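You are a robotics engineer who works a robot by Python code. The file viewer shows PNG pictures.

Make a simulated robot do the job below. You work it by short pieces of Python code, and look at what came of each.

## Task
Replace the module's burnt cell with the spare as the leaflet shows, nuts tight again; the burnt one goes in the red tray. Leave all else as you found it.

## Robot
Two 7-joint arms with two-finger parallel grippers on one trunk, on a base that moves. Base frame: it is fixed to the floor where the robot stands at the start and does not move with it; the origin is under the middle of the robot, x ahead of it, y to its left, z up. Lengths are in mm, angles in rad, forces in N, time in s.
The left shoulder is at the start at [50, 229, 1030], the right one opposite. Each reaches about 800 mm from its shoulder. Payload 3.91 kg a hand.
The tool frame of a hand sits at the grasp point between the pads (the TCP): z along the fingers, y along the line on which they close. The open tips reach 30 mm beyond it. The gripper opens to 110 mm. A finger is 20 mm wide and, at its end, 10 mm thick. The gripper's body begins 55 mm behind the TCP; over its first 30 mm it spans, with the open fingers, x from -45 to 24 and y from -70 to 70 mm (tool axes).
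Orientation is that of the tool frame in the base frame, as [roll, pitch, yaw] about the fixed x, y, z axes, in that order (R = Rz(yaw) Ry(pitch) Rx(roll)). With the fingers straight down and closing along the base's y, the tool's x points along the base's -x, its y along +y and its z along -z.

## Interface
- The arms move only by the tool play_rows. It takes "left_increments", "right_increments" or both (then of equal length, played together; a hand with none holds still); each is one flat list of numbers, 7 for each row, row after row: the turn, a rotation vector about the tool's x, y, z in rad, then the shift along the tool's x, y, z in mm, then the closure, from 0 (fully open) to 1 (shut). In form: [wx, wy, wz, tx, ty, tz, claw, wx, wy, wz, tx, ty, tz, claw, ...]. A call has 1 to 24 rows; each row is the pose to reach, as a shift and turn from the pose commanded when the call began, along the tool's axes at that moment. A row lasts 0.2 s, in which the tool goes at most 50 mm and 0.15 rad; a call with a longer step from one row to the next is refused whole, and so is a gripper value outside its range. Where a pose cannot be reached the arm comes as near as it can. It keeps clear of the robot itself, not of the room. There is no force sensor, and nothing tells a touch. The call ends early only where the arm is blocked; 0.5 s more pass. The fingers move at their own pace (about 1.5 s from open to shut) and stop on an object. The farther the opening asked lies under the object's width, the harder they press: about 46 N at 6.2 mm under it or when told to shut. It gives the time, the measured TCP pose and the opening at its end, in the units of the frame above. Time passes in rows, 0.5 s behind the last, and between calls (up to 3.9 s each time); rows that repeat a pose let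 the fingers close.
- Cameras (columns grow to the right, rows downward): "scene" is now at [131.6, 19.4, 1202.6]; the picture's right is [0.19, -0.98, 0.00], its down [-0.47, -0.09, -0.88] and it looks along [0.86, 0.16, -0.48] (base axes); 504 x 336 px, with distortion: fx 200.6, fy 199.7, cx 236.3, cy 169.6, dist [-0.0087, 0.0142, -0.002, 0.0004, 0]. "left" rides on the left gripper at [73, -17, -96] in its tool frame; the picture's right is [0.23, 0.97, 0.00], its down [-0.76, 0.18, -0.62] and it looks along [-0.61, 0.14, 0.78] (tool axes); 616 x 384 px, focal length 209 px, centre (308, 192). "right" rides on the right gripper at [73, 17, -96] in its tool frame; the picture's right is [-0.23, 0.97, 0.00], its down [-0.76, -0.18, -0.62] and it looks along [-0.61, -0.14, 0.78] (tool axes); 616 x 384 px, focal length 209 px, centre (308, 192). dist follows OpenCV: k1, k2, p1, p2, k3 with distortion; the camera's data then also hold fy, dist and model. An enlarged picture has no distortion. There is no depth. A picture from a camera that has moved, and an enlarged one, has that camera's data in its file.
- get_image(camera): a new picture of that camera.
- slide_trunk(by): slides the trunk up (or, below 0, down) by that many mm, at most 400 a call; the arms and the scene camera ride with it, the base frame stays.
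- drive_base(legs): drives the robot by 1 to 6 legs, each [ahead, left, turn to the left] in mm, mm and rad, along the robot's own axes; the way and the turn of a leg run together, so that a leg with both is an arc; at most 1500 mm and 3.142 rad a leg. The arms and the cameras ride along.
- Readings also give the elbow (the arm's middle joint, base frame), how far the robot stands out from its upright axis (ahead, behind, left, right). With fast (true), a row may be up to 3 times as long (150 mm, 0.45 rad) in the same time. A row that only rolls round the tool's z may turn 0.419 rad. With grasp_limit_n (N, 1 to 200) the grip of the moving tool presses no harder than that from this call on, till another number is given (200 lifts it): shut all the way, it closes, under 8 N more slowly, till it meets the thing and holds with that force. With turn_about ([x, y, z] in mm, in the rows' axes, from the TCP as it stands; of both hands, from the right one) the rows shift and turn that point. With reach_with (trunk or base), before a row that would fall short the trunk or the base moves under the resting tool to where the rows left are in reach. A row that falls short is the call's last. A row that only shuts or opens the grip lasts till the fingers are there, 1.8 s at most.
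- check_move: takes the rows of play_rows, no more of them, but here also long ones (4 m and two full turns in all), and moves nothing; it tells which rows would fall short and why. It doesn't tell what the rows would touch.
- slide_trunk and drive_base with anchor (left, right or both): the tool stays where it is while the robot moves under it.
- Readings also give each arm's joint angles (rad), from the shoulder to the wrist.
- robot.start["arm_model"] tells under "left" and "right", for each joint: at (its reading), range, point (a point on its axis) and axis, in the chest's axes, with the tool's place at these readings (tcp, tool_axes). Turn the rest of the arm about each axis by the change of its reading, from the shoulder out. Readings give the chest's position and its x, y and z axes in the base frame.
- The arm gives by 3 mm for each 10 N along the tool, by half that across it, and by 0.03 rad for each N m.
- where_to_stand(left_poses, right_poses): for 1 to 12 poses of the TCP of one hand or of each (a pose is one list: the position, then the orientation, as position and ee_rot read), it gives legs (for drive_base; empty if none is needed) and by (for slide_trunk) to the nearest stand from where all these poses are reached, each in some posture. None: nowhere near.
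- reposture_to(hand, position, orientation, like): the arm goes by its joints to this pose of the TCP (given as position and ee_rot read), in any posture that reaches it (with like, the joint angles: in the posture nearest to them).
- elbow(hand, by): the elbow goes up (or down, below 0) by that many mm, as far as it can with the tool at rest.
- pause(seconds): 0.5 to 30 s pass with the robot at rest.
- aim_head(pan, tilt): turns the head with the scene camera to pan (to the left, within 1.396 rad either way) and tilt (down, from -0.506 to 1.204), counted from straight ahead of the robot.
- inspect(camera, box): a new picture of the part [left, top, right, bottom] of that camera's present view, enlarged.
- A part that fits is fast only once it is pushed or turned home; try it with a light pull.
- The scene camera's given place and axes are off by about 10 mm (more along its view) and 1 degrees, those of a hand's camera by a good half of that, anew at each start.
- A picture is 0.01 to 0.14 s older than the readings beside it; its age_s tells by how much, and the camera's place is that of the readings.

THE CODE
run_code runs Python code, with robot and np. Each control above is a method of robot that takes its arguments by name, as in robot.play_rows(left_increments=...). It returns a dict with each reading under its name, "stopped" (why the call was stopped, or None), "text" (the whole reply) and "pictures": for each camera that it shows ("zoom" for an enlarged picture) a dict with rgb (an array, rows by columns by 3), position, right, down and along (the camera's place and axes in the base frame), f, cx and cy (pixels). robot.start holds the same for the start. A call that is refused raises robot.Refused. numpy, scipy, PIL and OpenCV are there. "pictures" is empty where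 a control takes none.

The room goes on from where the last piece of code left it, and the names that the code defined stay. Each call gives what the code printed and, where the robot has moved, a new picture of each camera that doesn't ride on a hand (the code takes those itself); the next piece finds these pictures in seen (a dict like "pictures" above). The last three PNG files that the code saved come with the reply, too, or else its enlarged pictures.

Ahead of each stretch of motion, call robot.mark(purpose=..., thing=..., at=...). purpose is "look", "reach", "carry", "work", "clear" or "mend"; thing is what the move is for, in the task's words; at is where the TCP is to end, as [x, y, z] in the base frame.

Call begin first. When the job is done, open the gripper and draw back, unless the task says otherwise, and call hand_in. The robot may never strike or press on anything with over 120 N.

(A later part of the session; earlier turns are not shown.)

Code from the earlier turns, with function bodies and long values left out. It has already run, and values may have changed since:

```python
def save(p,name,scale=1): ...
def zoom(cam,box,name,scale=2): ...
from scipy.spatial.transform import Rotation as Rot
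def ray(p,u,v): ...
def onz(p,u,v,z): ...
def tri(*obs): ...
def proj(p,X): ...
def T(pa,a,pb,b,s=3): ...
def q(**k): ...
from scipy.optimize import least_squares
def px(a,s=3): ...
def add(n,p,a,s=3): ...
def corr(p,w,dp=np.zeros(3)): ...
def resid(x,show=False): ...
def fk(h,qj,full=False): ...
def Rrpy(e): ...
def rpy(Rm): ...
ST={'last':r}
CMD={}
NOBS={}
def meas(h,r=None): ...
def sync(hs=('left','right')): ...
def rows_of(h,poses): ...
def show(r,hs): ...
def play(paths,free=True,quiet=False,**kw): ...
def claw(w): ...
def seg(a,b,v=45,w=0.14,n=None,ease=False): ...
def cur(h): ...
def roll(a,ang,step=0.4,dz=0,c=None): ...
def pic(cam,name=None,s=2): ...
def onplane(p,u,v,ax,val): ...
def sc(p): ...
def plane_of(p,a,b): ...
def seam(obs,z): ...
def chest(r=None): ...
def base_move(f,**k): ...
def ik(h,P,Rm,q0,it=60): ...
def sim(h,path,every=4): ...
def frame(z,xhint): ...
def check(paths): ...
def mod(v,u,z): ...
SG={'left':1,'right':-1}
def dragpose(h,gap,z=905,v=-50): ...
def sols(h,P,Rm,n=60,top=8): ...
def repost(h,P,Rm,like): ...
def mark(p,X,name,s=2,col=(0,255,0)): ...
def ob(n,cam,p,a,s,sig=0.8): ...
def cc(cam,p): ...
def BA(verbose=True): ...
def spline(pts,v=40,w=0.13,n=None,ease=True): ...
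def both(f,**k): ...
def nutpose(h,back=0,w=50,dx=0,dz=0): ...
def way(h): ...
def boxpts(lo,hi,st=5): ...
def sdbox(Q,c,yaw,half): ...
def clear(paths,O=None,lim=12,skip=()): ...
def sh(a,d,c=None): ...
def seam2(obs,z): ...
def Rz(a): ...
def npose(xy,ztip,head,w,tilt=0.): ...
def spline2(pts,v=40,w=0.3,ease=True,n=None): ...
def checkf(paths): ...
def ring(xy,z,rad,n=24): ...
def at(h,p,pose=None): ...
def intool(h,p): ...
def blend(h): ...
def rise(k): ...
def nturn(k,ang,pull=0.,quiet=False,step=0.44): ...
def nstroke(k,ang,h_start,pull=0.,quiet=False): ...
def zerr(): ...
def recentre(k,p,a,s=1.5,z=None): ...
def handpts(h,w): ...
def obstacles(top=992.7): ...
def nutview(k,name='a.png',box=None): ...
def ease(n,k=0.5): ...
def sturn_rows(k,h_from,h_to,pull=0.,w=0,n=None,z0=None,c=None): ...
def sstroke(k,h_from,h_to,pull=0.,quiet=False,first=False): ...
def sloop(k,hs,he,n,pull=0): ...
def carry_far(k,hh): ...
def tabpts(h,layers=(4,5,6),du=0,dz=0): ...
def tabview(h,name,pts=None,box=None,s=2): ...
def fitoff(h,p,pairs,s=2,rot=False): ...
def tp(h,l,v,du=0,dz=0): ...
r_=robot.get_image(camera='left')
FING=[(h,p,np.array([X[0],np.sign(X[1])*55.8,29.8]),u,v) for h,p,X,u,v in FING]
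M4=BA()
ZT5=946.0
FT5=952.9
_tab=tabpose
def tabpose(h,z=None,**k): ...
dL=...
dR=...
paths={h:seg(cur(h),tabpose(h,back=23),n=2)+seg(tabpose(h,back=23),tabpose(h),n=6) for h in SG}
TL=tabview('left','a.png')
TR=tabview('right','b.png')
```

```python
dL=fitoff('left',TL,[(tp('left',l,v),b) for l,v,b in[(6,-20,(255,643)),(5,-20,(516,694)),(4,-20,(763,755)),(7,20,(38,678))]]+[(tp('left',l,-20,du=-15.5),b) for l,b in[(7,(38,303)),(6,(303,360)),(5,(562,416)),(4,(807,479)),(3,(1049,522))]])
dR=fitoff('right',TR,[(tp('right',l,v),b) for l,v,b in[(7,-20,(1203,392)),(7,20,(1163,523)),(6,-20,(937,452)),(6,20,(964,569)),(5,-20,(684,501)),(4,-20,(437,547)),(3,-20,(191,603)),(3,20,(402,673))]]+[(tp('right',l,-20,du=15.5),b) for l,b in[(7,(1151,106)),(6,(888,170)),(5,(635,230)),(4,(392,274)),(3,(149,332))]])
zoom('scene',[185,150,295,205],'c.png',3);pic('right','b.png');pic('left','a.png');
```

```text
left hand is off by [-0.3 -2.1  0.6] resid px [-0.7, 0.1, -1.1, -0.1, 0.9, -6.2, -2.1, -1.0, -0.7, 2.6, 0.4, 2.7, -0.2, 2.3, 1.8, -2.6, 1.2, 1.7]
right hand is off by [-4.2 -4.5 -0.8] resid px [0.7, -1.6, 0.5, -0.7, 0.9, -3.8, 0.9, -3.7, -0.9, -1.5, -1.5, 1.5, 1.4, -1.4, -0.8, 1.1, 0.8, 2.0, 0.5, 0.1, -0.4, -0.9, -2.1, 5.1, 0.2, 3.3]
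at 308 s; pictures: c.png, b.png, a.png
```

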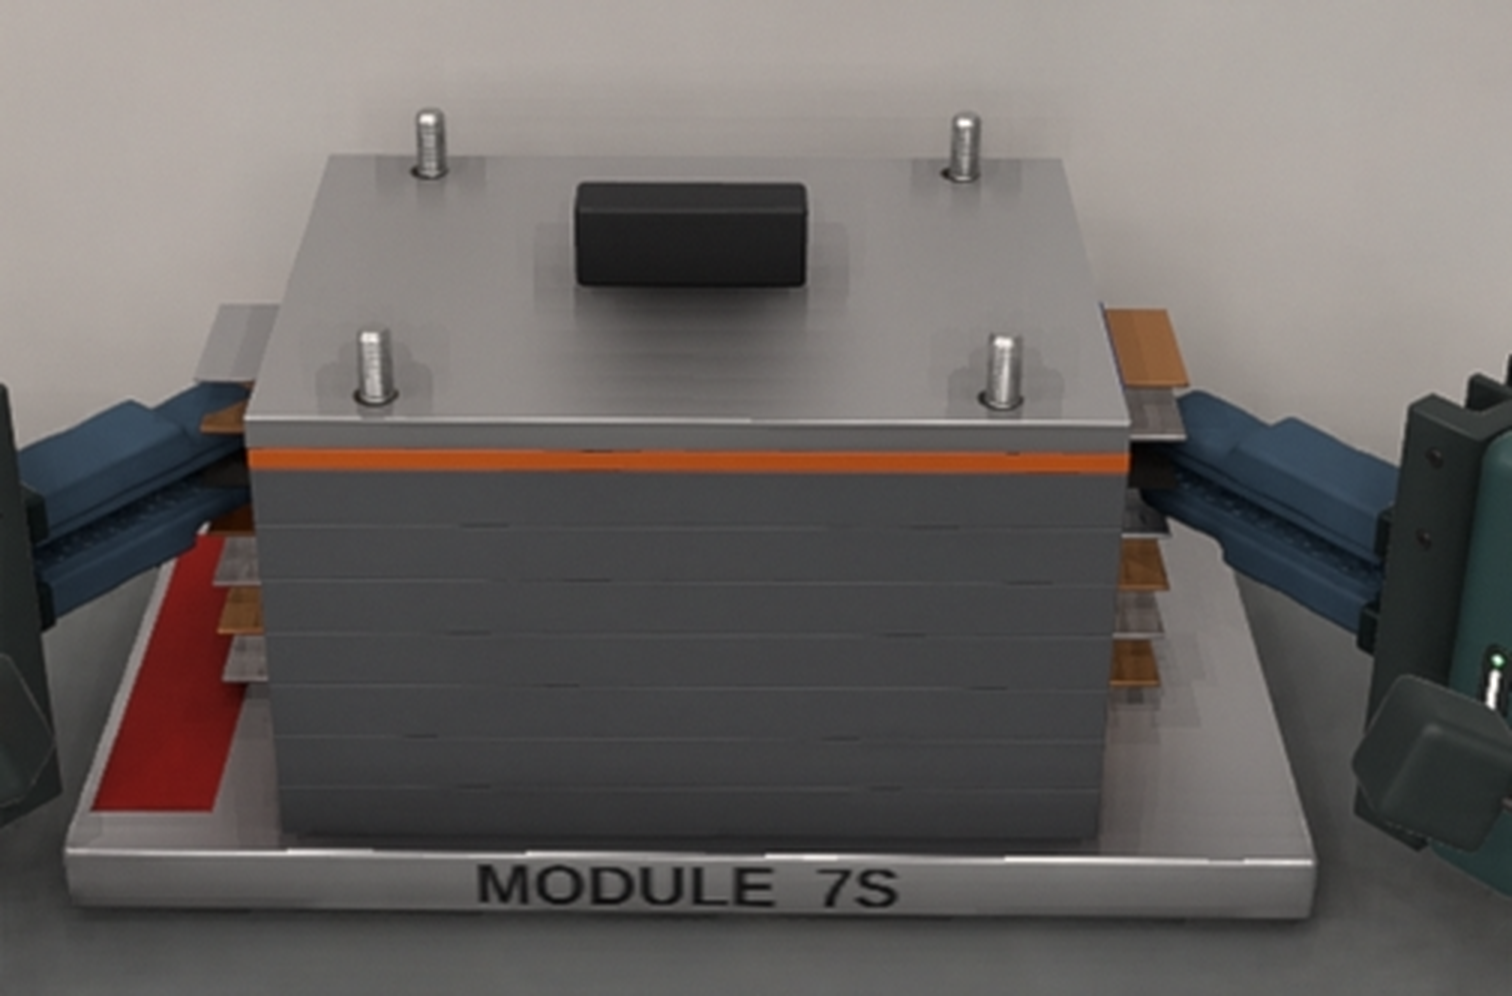

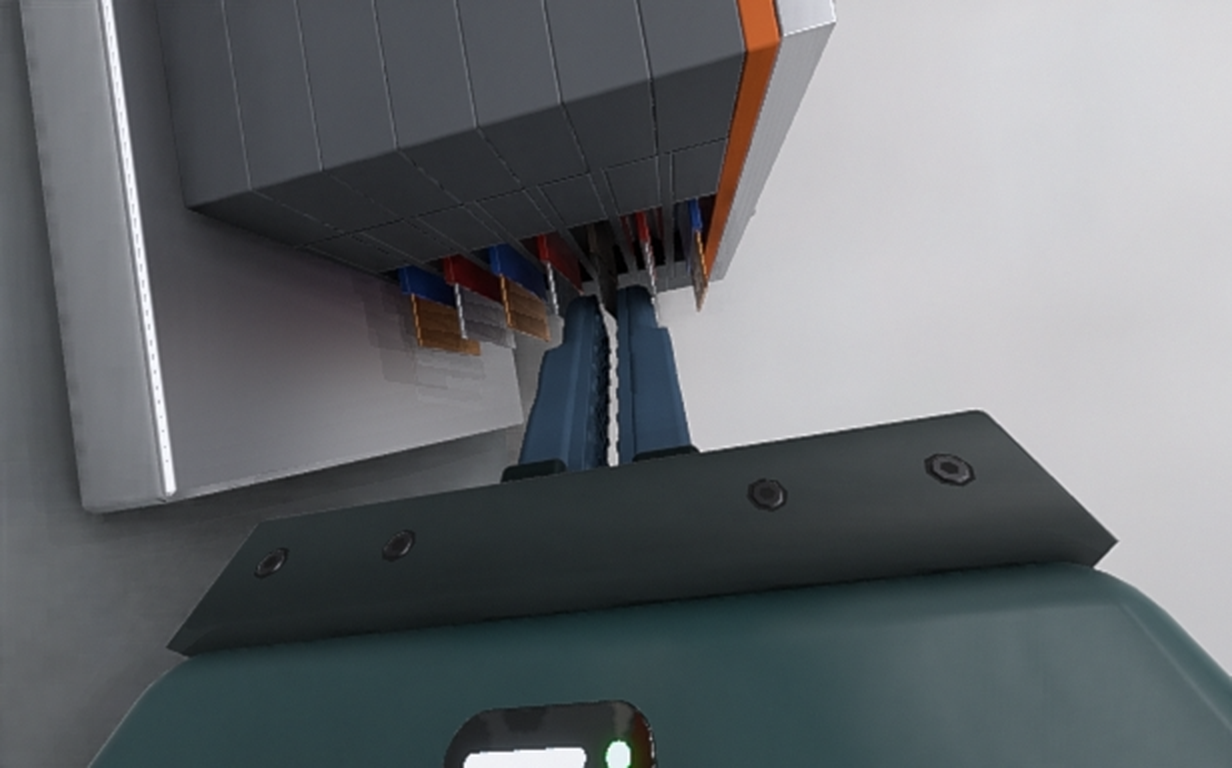

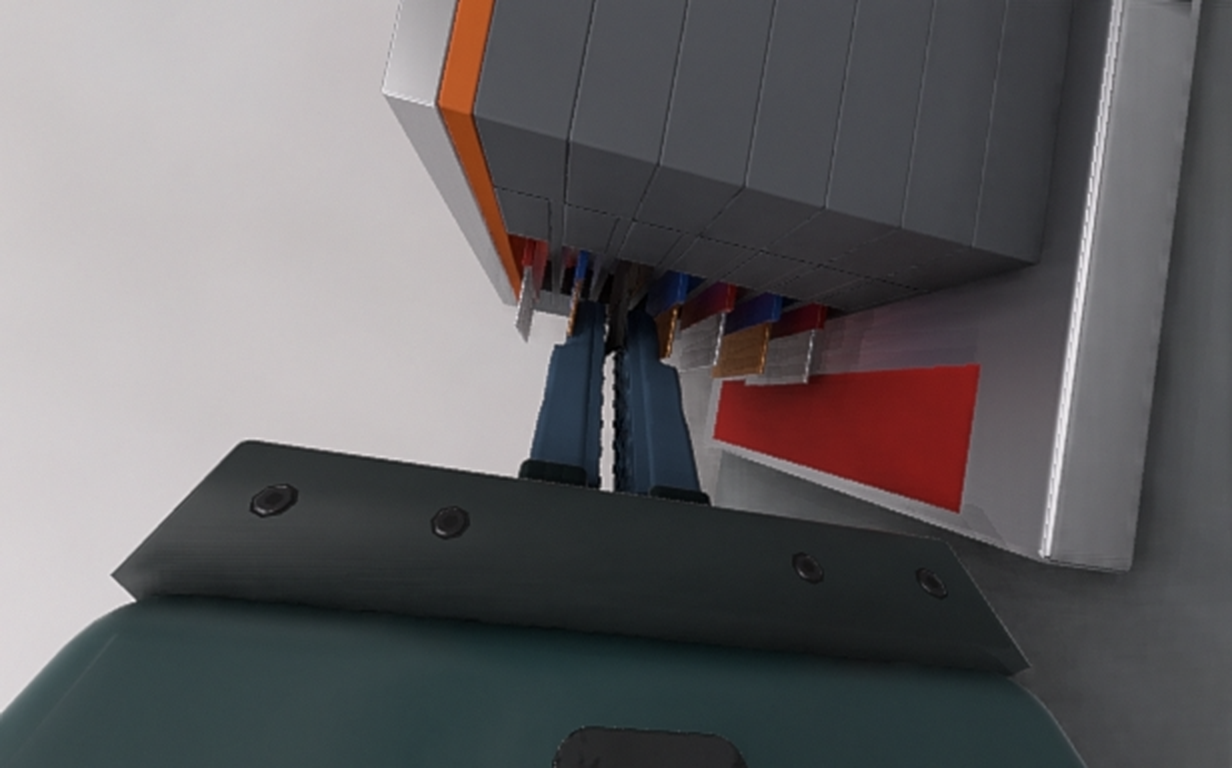

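```python
CMD['right']=(CMD['right'][0]+[0,0,-0.8],CMD['right'][1])
g=tabpose('right',w=1.4)
r=play({'right':[sh(g,-4*g[1][:,2]),sh(g,-4*g[1][:,2]),sh(g,-2*g[1][:,2]),g]},free=False)
TR=tabview('right','b.png');TL=tabview('left','a.png')
```

```text
right t 309.5 pos [1180.4 -277.4  947.4] err [0.2 2.2 1.4] rerr [-2. -2.  3.] open 0.5 q [1.35, 0.5, -1.77, 0.98, -2.07, -0.41, -1.1]
at 309 s; pictures: scene, b.png, a.png
```

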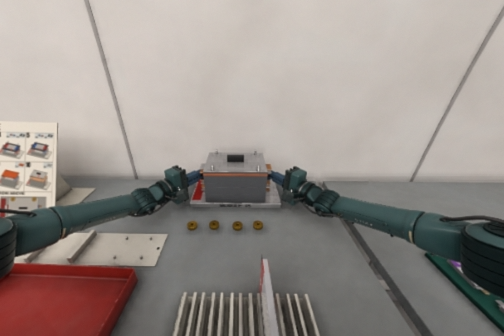

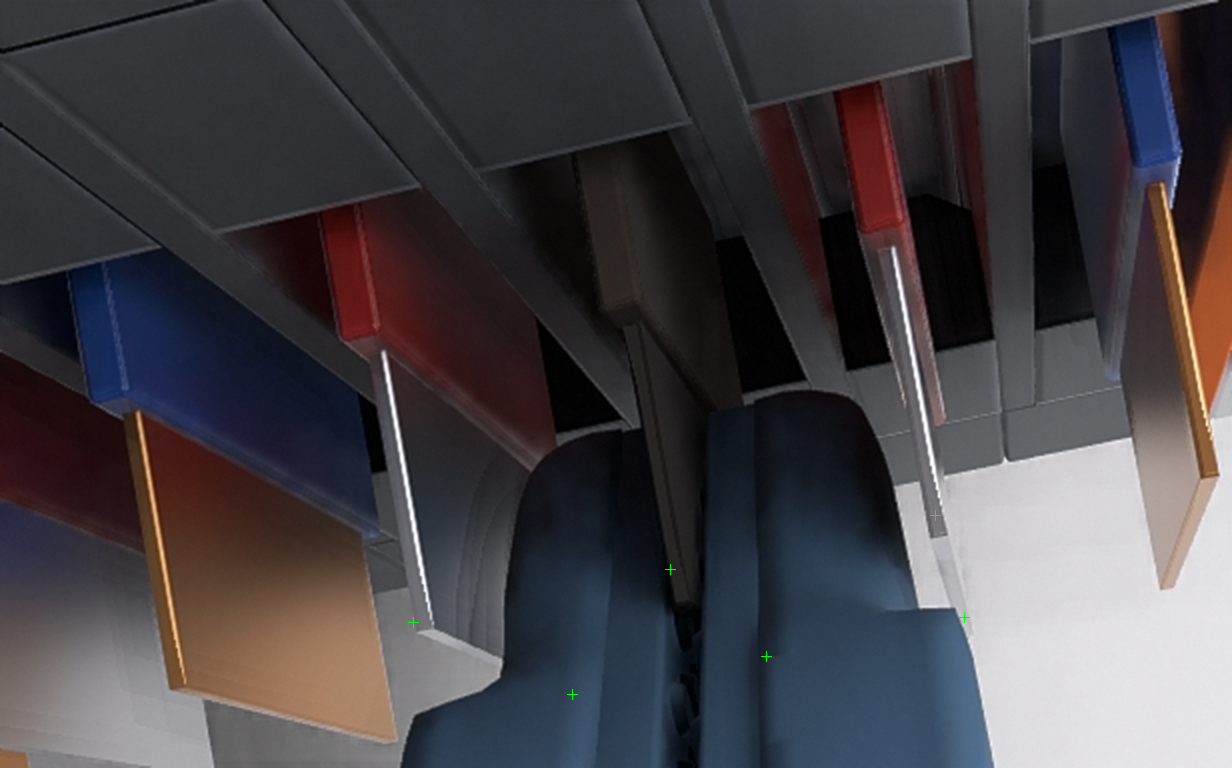

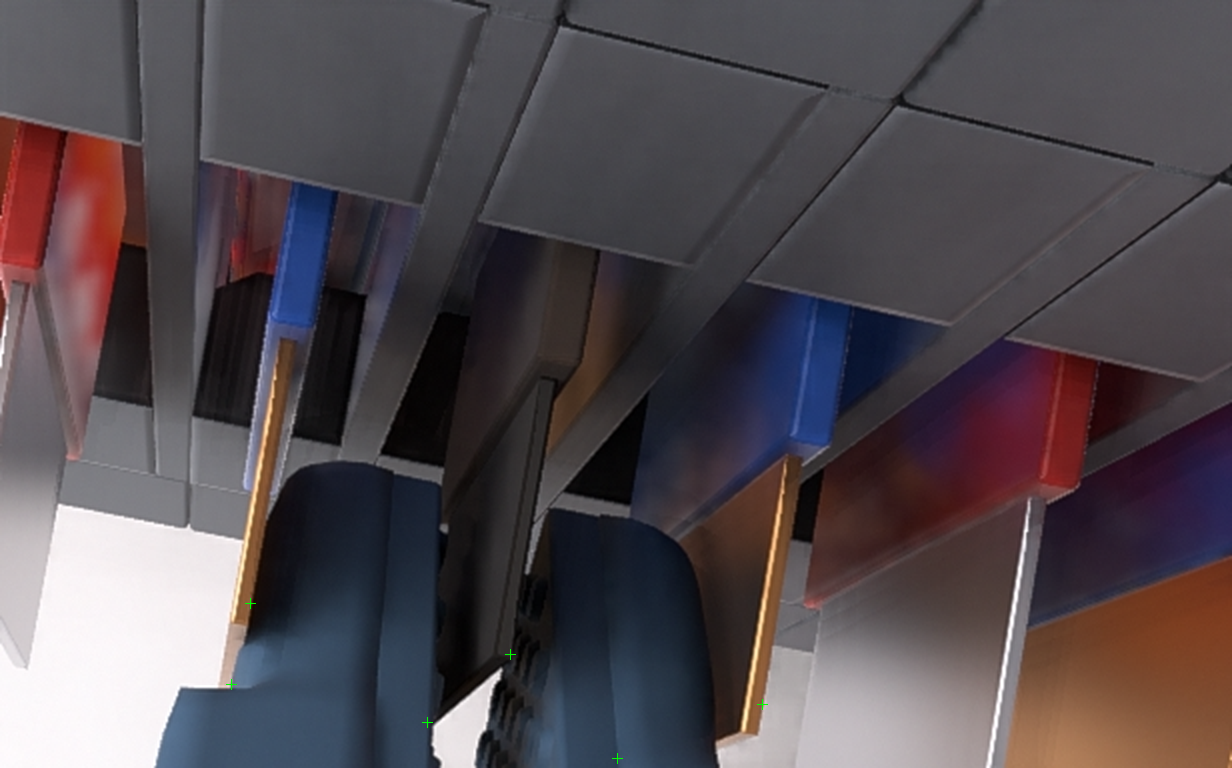

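```python
robot.mark(purpose='work',thing='burnt cell with the layers above it',at=[float(v) for v in tabpose('right',z=ZT5+14)[0]])
r=play({h:[tabpose(h,w=0)] for h in SG},free=False)
r=play({h:seg(cur(h),tabpose(h,z=ZT5+14,w=0),n=6) for h in SG},free=False)
pic('left','a.png');pic('right','b.png');zoom('scene',[185,140,295,205],'c.png',3);
```

```text
left t 309.8 pos [1185.8  -12.5  947.2] err [0.5 0.7 1.2] rerr [ 3. -1.  0.] open 0.5 q [1.37, 0.52, -1.83, 0.95, -2.13, -0.46, -1.0]
right t 309.8 pos [1180.4 -277.4  947.4] err [0.2 2.2 1.4] rerr [1. 0. 3.] open 0.5 q [1.35, 0.5, -1.77, 0.98, -2.07, -0.41, -1.1]
left t 311.4 pos [1185.9  -13.7  955. ] err [ 0.6 -0.5 -5. ] rerr [16. 12. -3.] open 0.6 q [1.4, 0.54, -1.84, 0.98, -2.13, -0.44, -0.98]
right t 311.4 pos [1179.8 -277.   951. ] err [-0.4  2.6 -9. ] rerr [-4. 13.  0.] open 0.5 q [1.36, 0.52, -1.76, 1.02, -2.06, -0.37, -1.11]
at 311 s; pictures: scene, a.png, b.png, c.png
```

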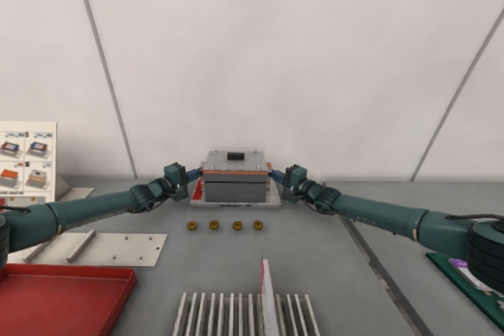

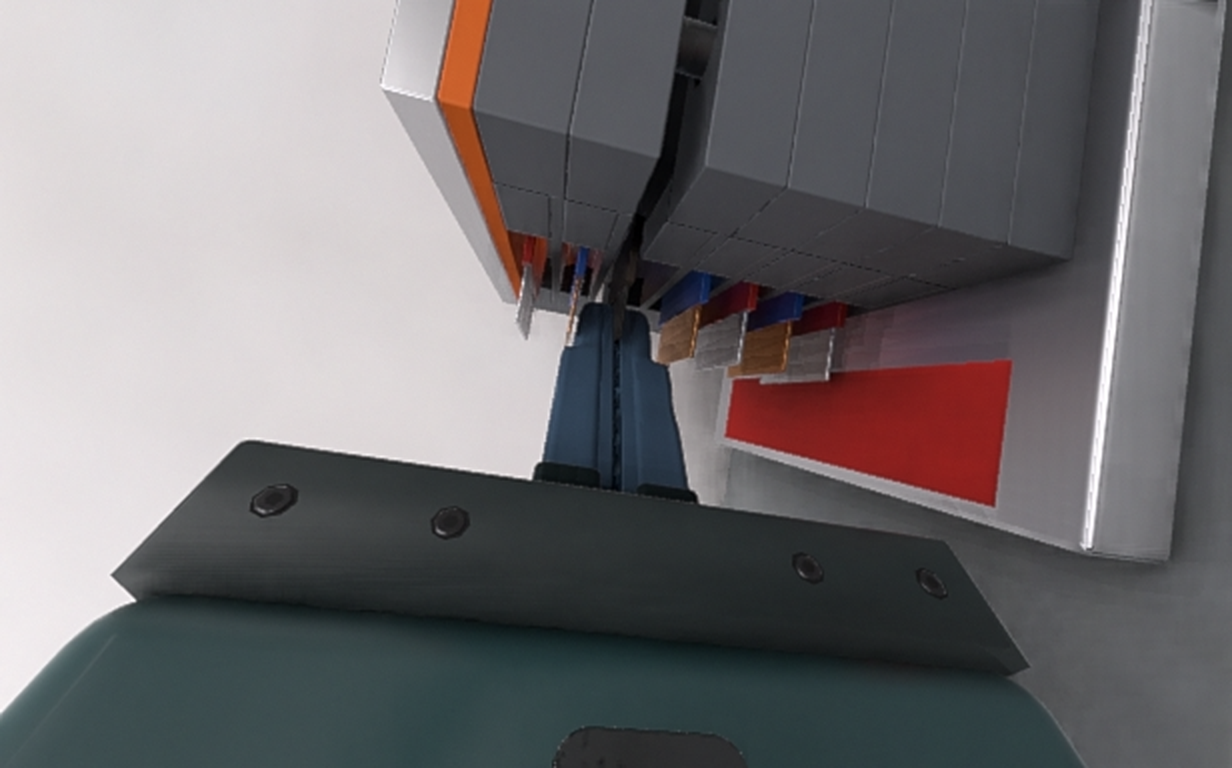

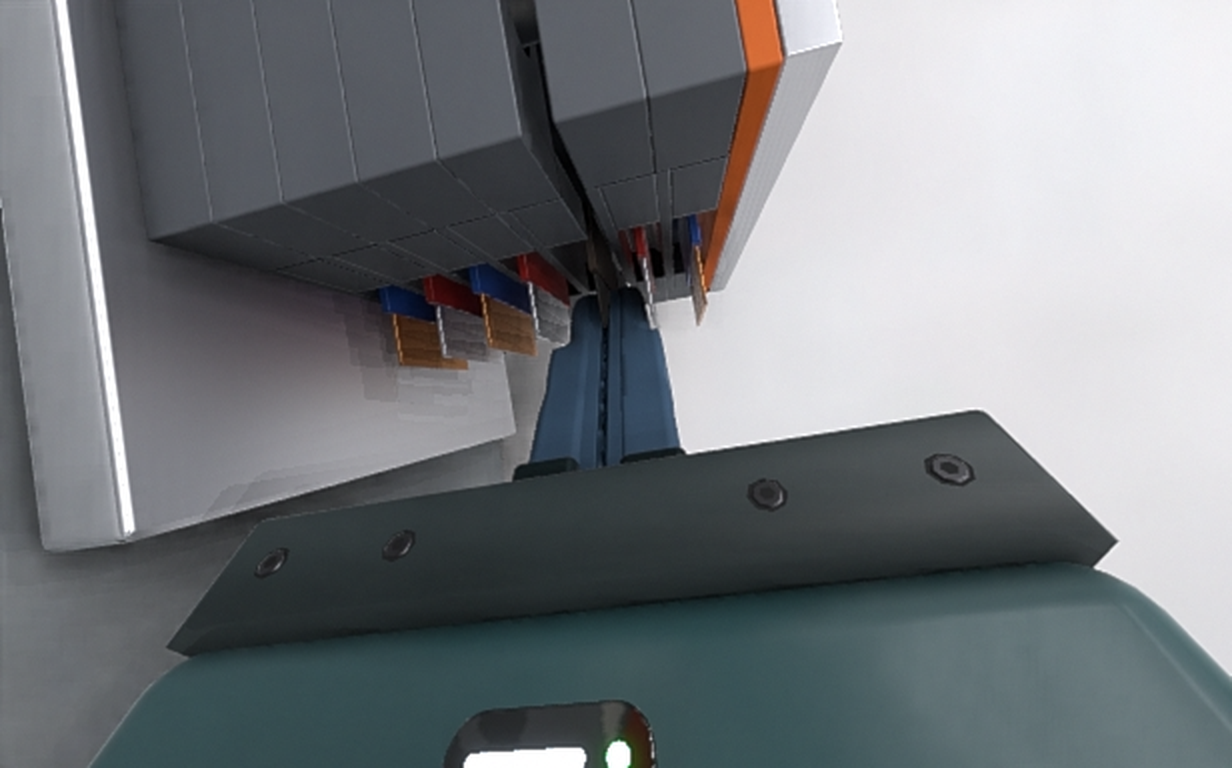

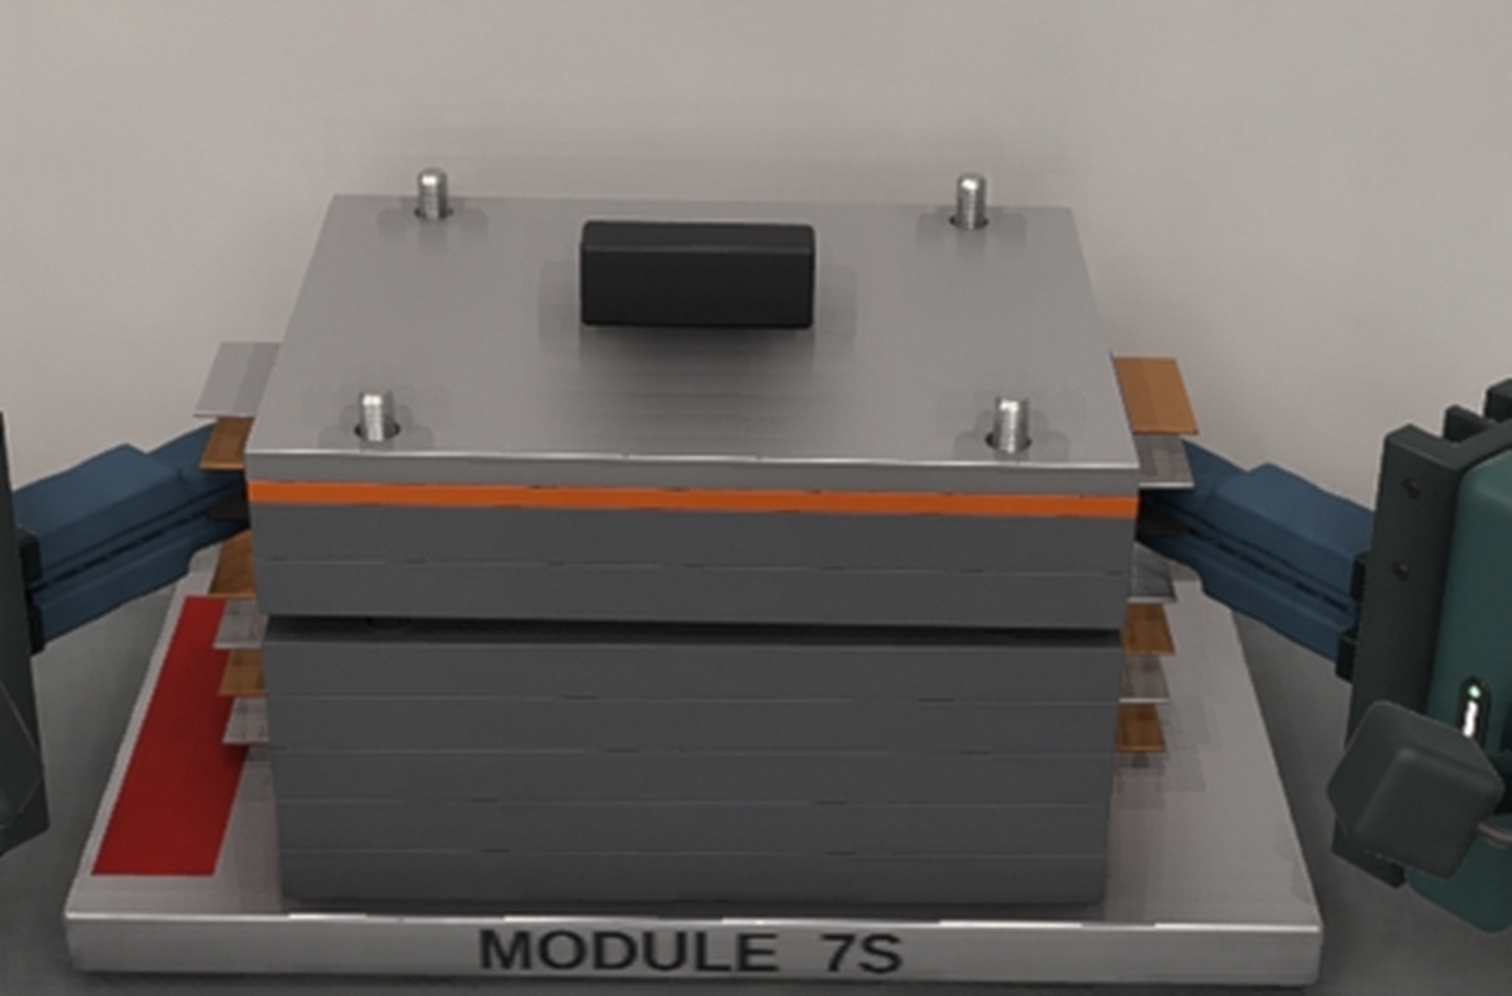

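```python
TL=tabview('left','a.png',box=[240,60,440,200],s=2.5);TR=tabview('right','b.png',box=[180,55,380,195],s=2.5)
zoom('scene',[198,160,272,196],'c.png',3);print(r['chest position'])
```

```text
[458.5, -147.6, 1119.0]
at 311 s; pictures: a.png, b.png, c.png
```

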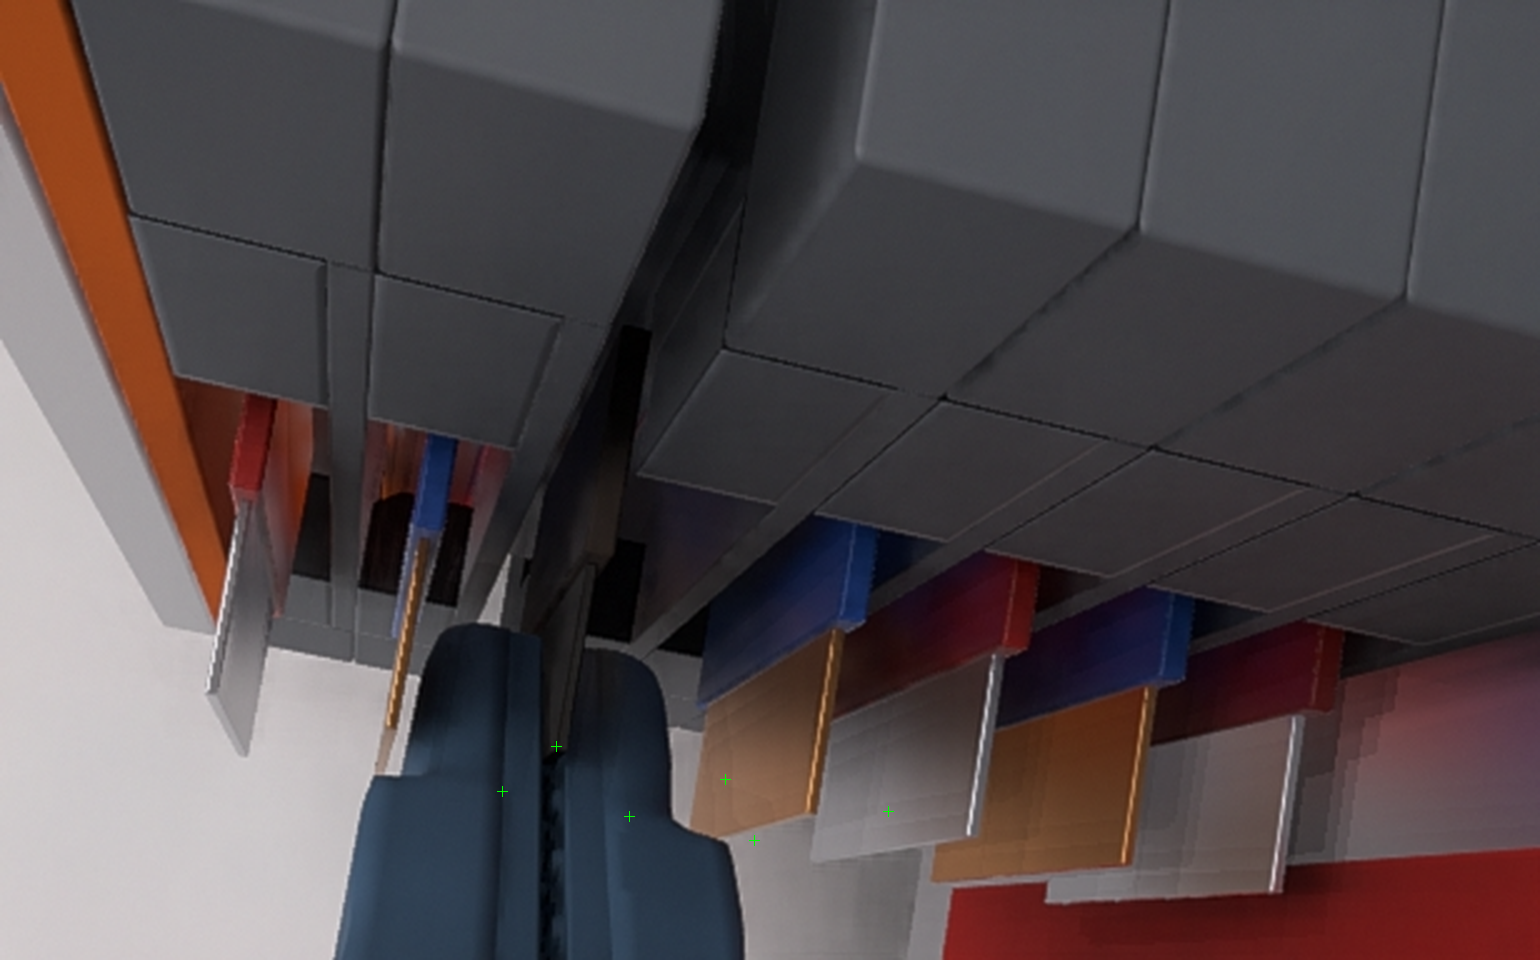

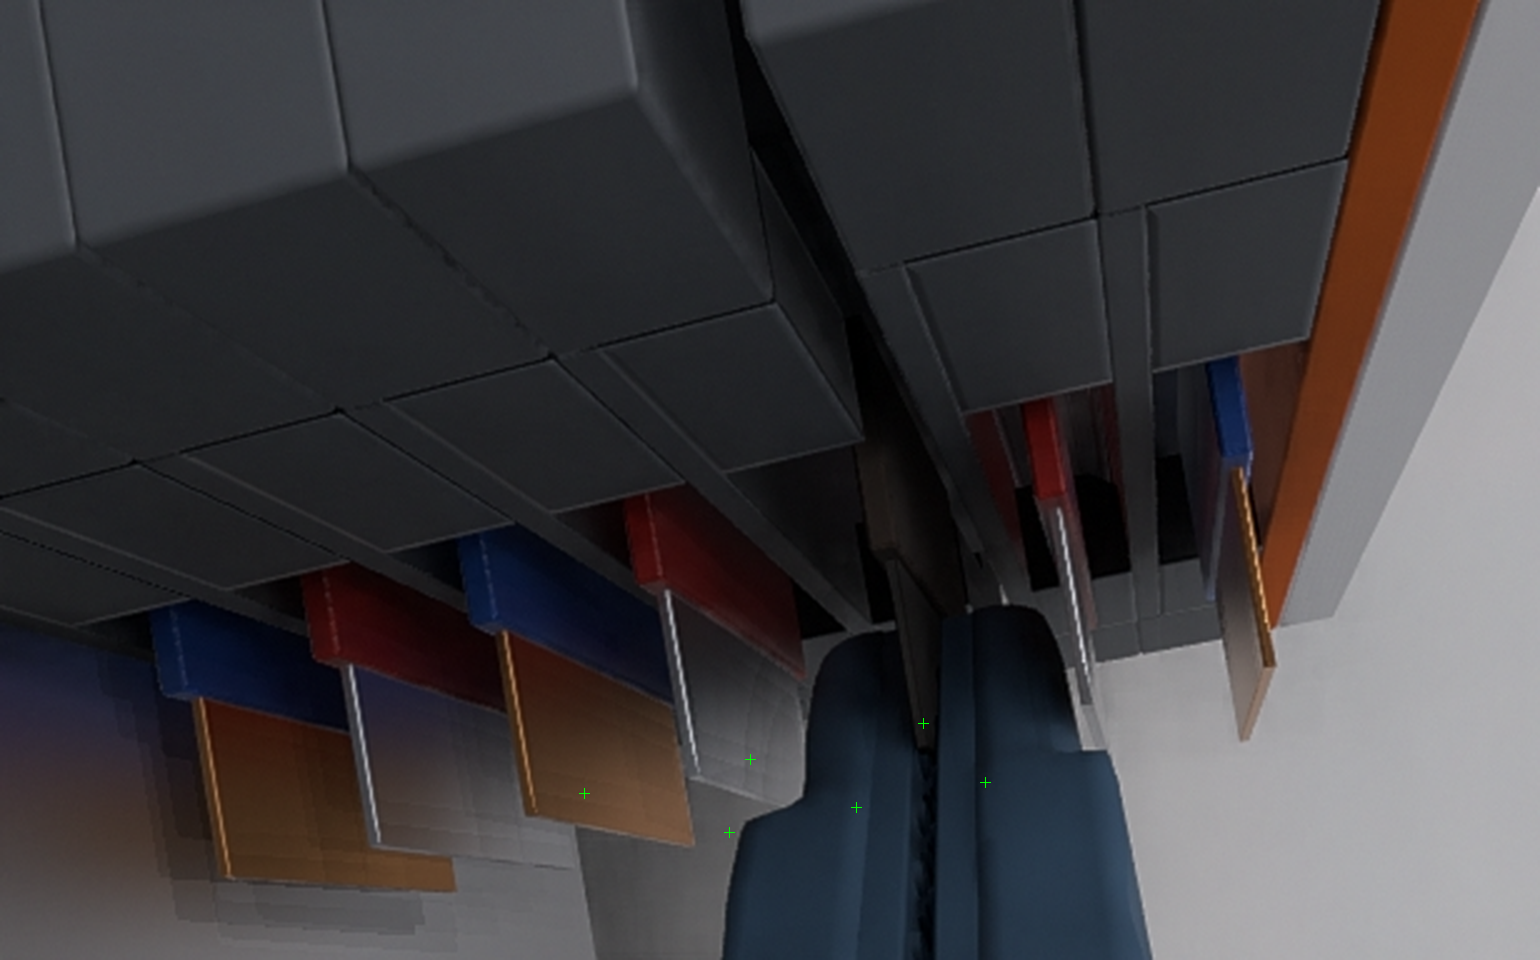

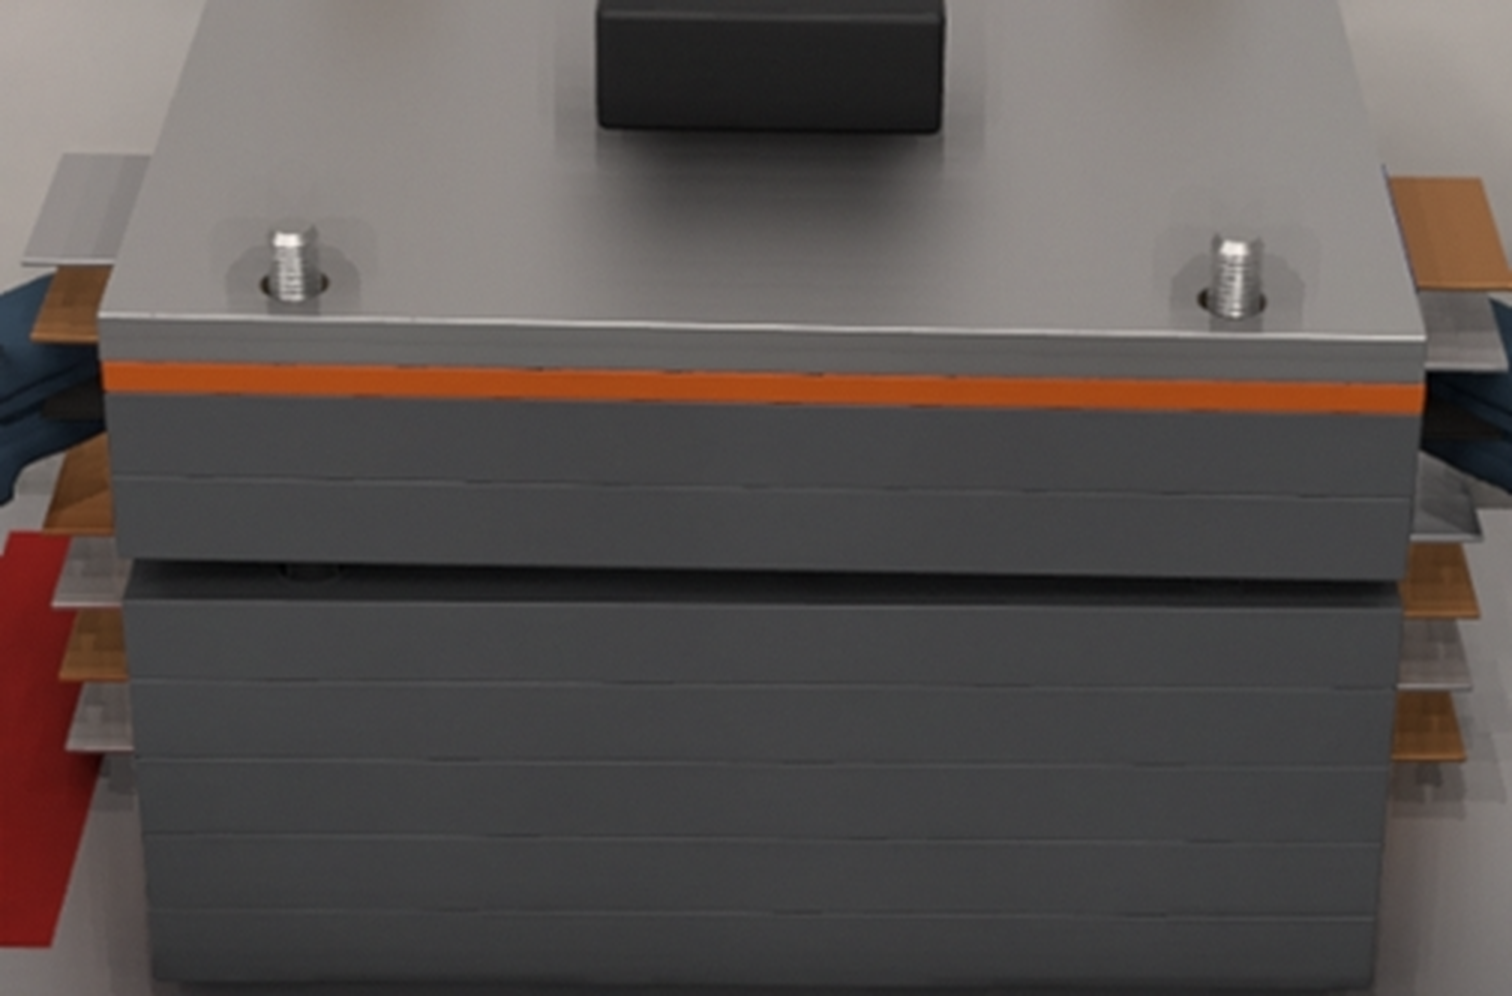

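```python
def fit6(h,p,pairs,s=2,prior=0.01):
    P0,R0_=CMD[h];X=np.array([a for a,b in pairs]);U=np.array([px(b,s) for a,b in pairs])
    def f(d):
        c=at(h,p,(P0+d[:3],Rot.from_rotvec(d[3:]).as_matrix()@R0_));return np.r_[(proj(c,X)-U).ravel()/1.0,d[3:]/prior]
    s_=least_squares(f,np.zeros(6),x_scale=[1,1,1,.01,.01,.01]);print(h,'off',s_.x[:3],'rot',np.round(s_.x[3:]*1000),'rms',np.sqrt(np.mean(s_.fun[:-3]**2)).round(2));return s_.x
fit6('left',TL,[(tp('left',l,v),b) for l,v,b in[(4,-20,(812,814)),(3,-20,(973,835)),(3,20,(812,862)),(2,-20,(1126,863)),(2,20,(934,882)),(1,-20,(1276,890)),(1,20,(1048,903))]]+[(mod(-72.3,97.7,FT5-14.53),(1141,231)),(mod(-72.3,97.7,FT5-29.06),(1408,298))],2.5)
fit6('right',TR,[(tp('right',l,v),b) for l,v,b in[(4,-20,(695,775)),(3,-20,(531,814)),(3,20,(692,845)),(2,-20,(375,845)),(1,-20,(226,877)),(1,20,(454,890))]]+[(mod(-72.3,-97.7,FT5-14.53),(348,168)),(mod(-72.3,-97.7,FT5-29.06),(76,246))],2.5)
```

```text
left off [ 2.2 -1.6 -6.9] rot [17. 27. -6.] rms 1.11
right off [-0.5  0.3 -9.1] rot [  6.  25. -14.] rms 0.98
at 311 s; pictures: none, as the robot has not moved
```

```python
r=robot.pause(seconds=1.5);ST['last']=r;show(r,SG)
TL=tabview('left','a.png',box=[240,60,440,200],s=1.5);TR=tabview('right','b.png',box=[180,55,380,195],s=1.5)
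zoom('scene',[198,160,272,196],'c.png',2);
```

```text
left t 312.9 pos [1186.   -13.7  955.1] err [ 0.7 -0.5 -4.9] rerr [15. 12. -3.] open 0.6 q [1.4, 0.53, -1.84, 0.98, -2.13, -0.44, -0.98]
right t 312.9 pos [1179.8 -277.   951.2] err [-0.4  2.6 -8.8] rerr [-6. 15.  0.] open 0.5 q [1.36, 0.52, -1.76, 1.02, -2.06, -0.37, -1.11]
at 313 s; pictures: scene, a.png, b.png, c.png
```

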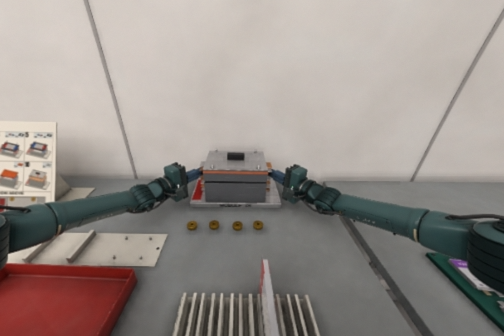

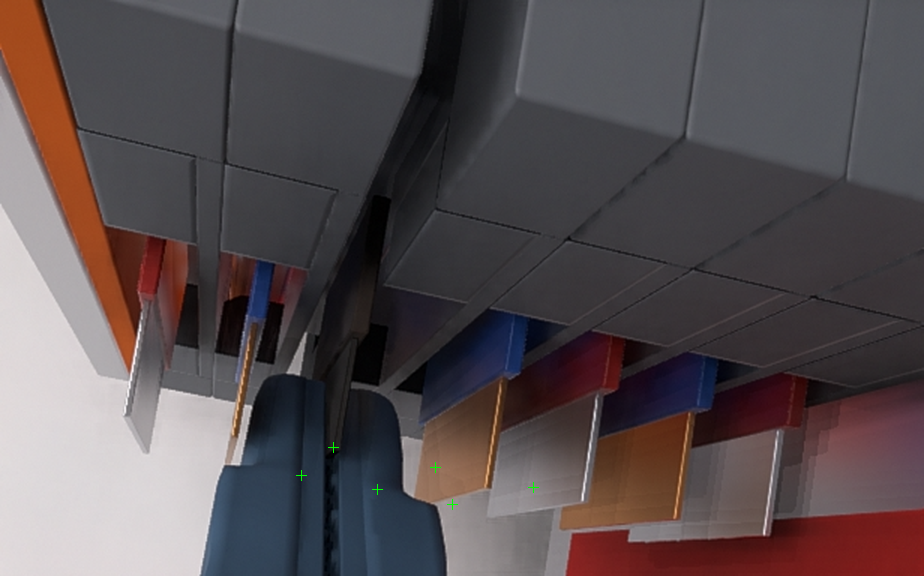

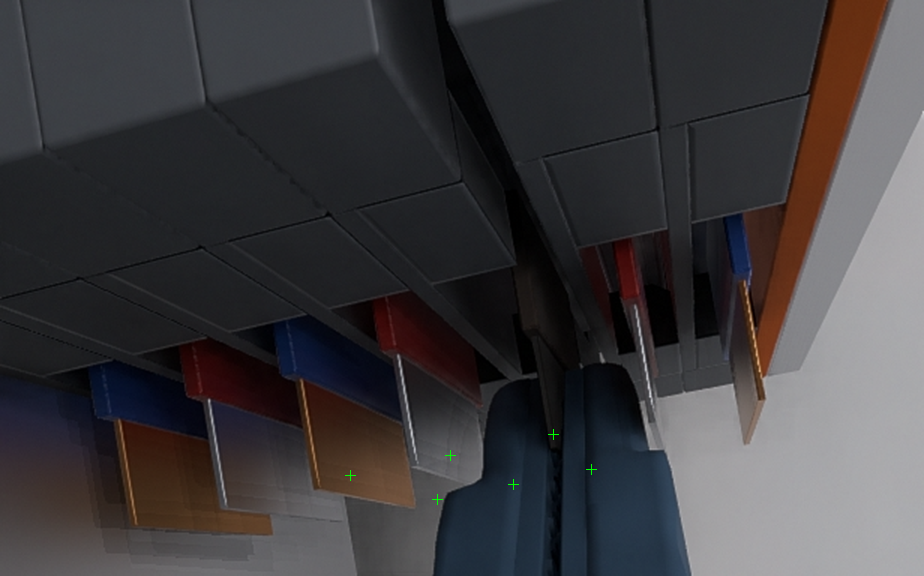

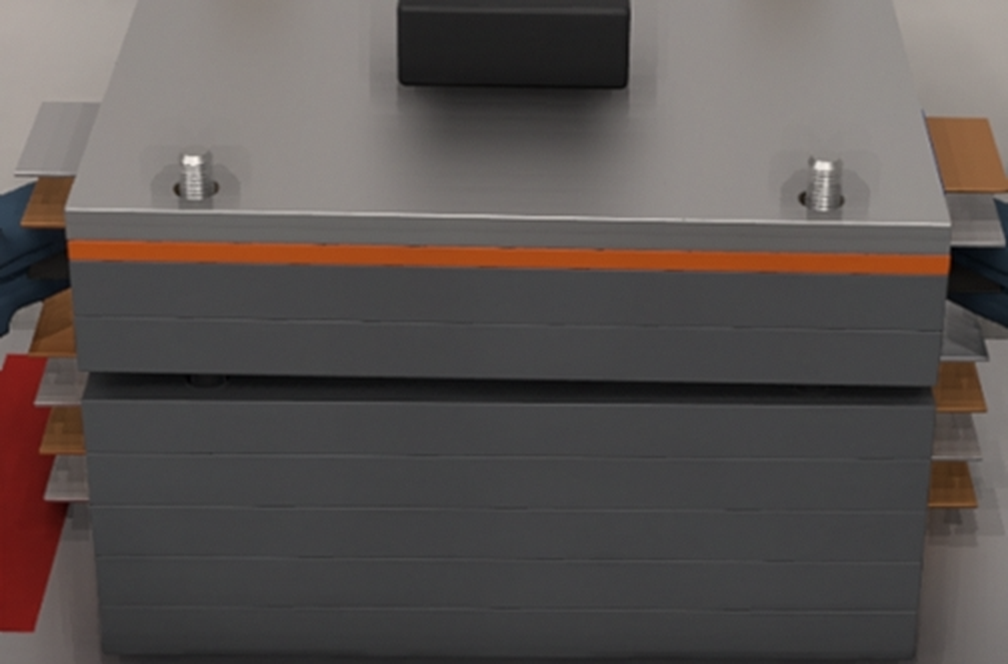

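```python
def tilt_about(a,c,rv):
    Rq=Rot.from_rotvec(rv).as_matrix();return (c+Rq@(a[0]-c),Rq@a[1],a[2])
tg={h:tilt_about(tabpose(h,z=ZT5+14+dz,w=0),mod(0,SG[h]*113,ZT5+14),[0,-0.018,0]) for h,dz in(('left',-2),('right',1.5))}
r=play({h:seg(cur(h),tg[h],n=3) for h in SG},free=False)
TL=tabview('left','a.png',box=[240,60,440,200],s=1.5);TR=tabview('right','b.png',box=[180,55,380,195],s=1.5)
zoom('scene',[198,160,272,196],'c.png',2);
```

```text
left t 313.9 pos [1186.1  -13.5  954.8] err [ 0.8 -0.3 -2.9] rerr [ 9. 13. -6.] open 0.6 q [1.39, 0.53, -1.83, 0.97, -2.13, -0.45, -1.0]
right t 313.9 pos [1180.6 -277.7  953.4] err [ 0.4  1.9 -7.8] rerr [-5. 17. -2.] open 0.5 q [1.35, 0.52, -1.75, 1.02, -2.06, -0.38, -1.13]
at 314 s; pictures: scene, a.png, b.png, c.png
```

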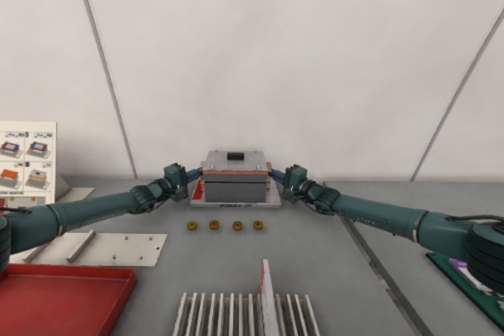

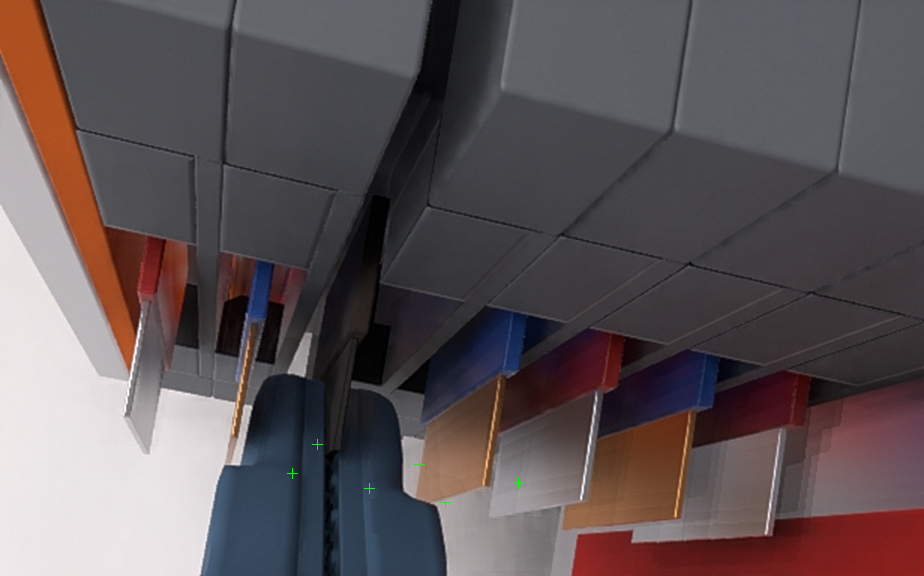

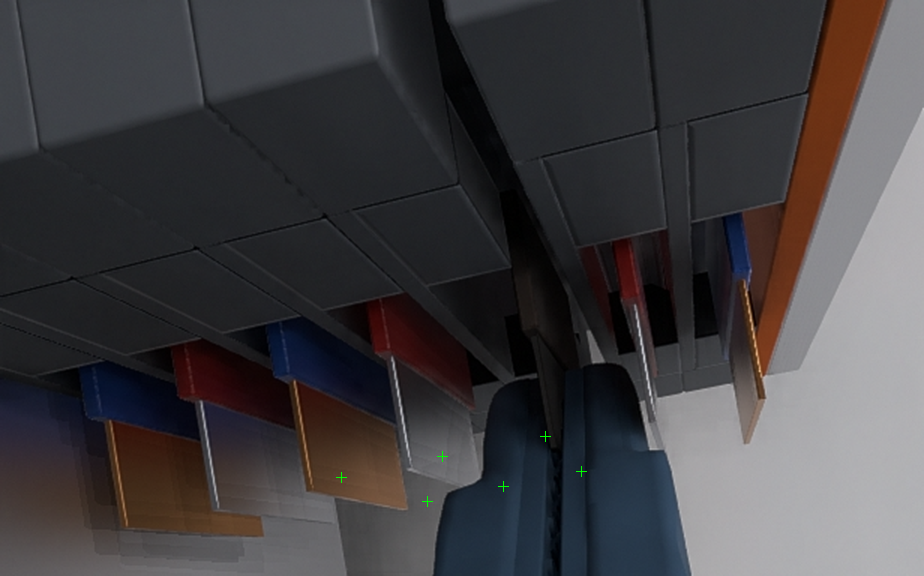

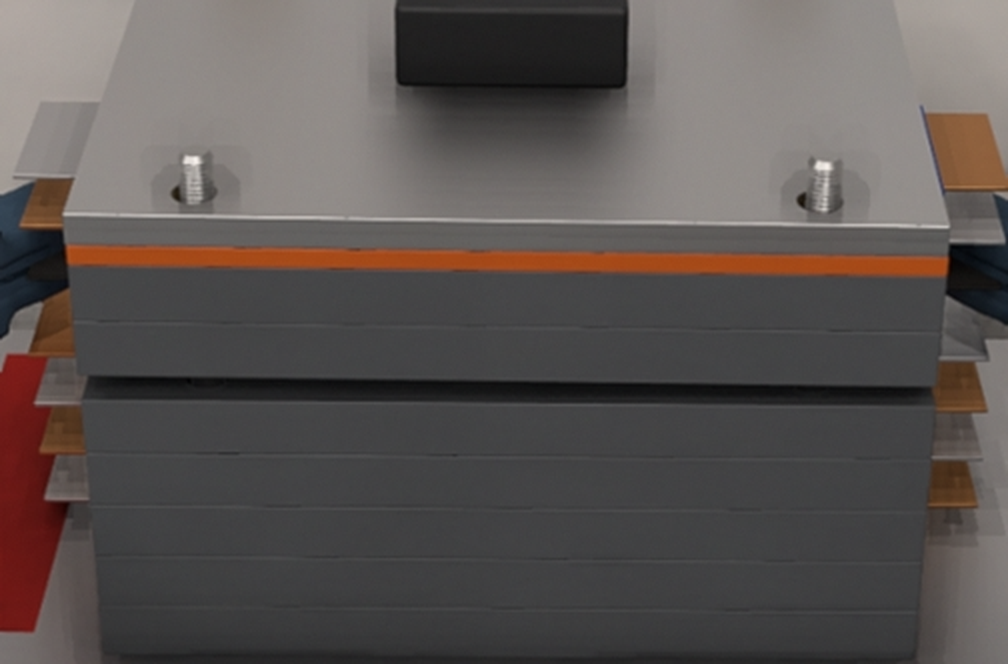

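```python
ZO={'left':1.2,'right':1.4}
def defl(h): return meas(h)[0][2]-CMD[h][0][2]-ZO[h]
for i,(dl,dr) in enumerate([(3,2),(3,3),(3,3)]):
    r=play({h:seg(cur(h),sh(cur(h),[0,0,d]),n=2) for h,d in(('left',dl),('right',dr))},free=False)
    if min(defl('left'),defl('right'))<-11.5: print('pull grows');break
TL=tabview('left','a.png',box=[240,60,440,200],s=1.5);TR=tabview('right','b.png',box=[180,55,380,195],s=1.5)
zoom('scene',[198,156,272,196],'c.png',2);
```

```text
left t 314.6 pos [1187.   -13.4  955.8] err [ 1.7 -0.2 -4.9] rerr [10. 13. -5.] open 0.6 q [1.4, 0.53, -1.83, 0.98, -2.13, -0.45, -1.0]
right t 314.6 pos [1180.5 -275.9  954.7] err [ 0.3  3.7 -8.5] rerr [-4. 17. -2.] open 0.5 q [1.36, 0.52, -1.74, 1.02, -2.06, -0.37, -1.13]
left t 315.3 pos [1187.8  -12.5  959.1] err [ 2.5  0.7 -4.6] rerr [ 8. 14. -3.] open 0.6 q [1.4, 0.54, -1.83, 0.99, -2.13, -0.44, -1.0]
right t 315.3 pos [1181.7 -277.4  958. ] err [ 1.5  2.2 -8.2] rerr [-5. 17.  0.] open 0.5 q [1.37, 0.52, -1.75, 1.02, -2.06, -0.37, -1.12]
left t 316.2 pos [1187.8  -13.8  962.2] err [ 2.5 -0.6 -4.5] rerr [ 3.  6. -4.] open 0.6 q [1.4, 0.54, -1.82, 0.99, -2.13, -0.44, -1.0]
right t 316.2 pos [1182.3 -277.2  963.4] err [ 2.1  2.4 -5.8] rerr [-8. 10. -1.] open 0.5 q [1.38, 0.53, -1.75, 1.03, -2.06, -0.37, -1.12]
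at 316 s; pictures: scene, a.png, b.png, c.png
```

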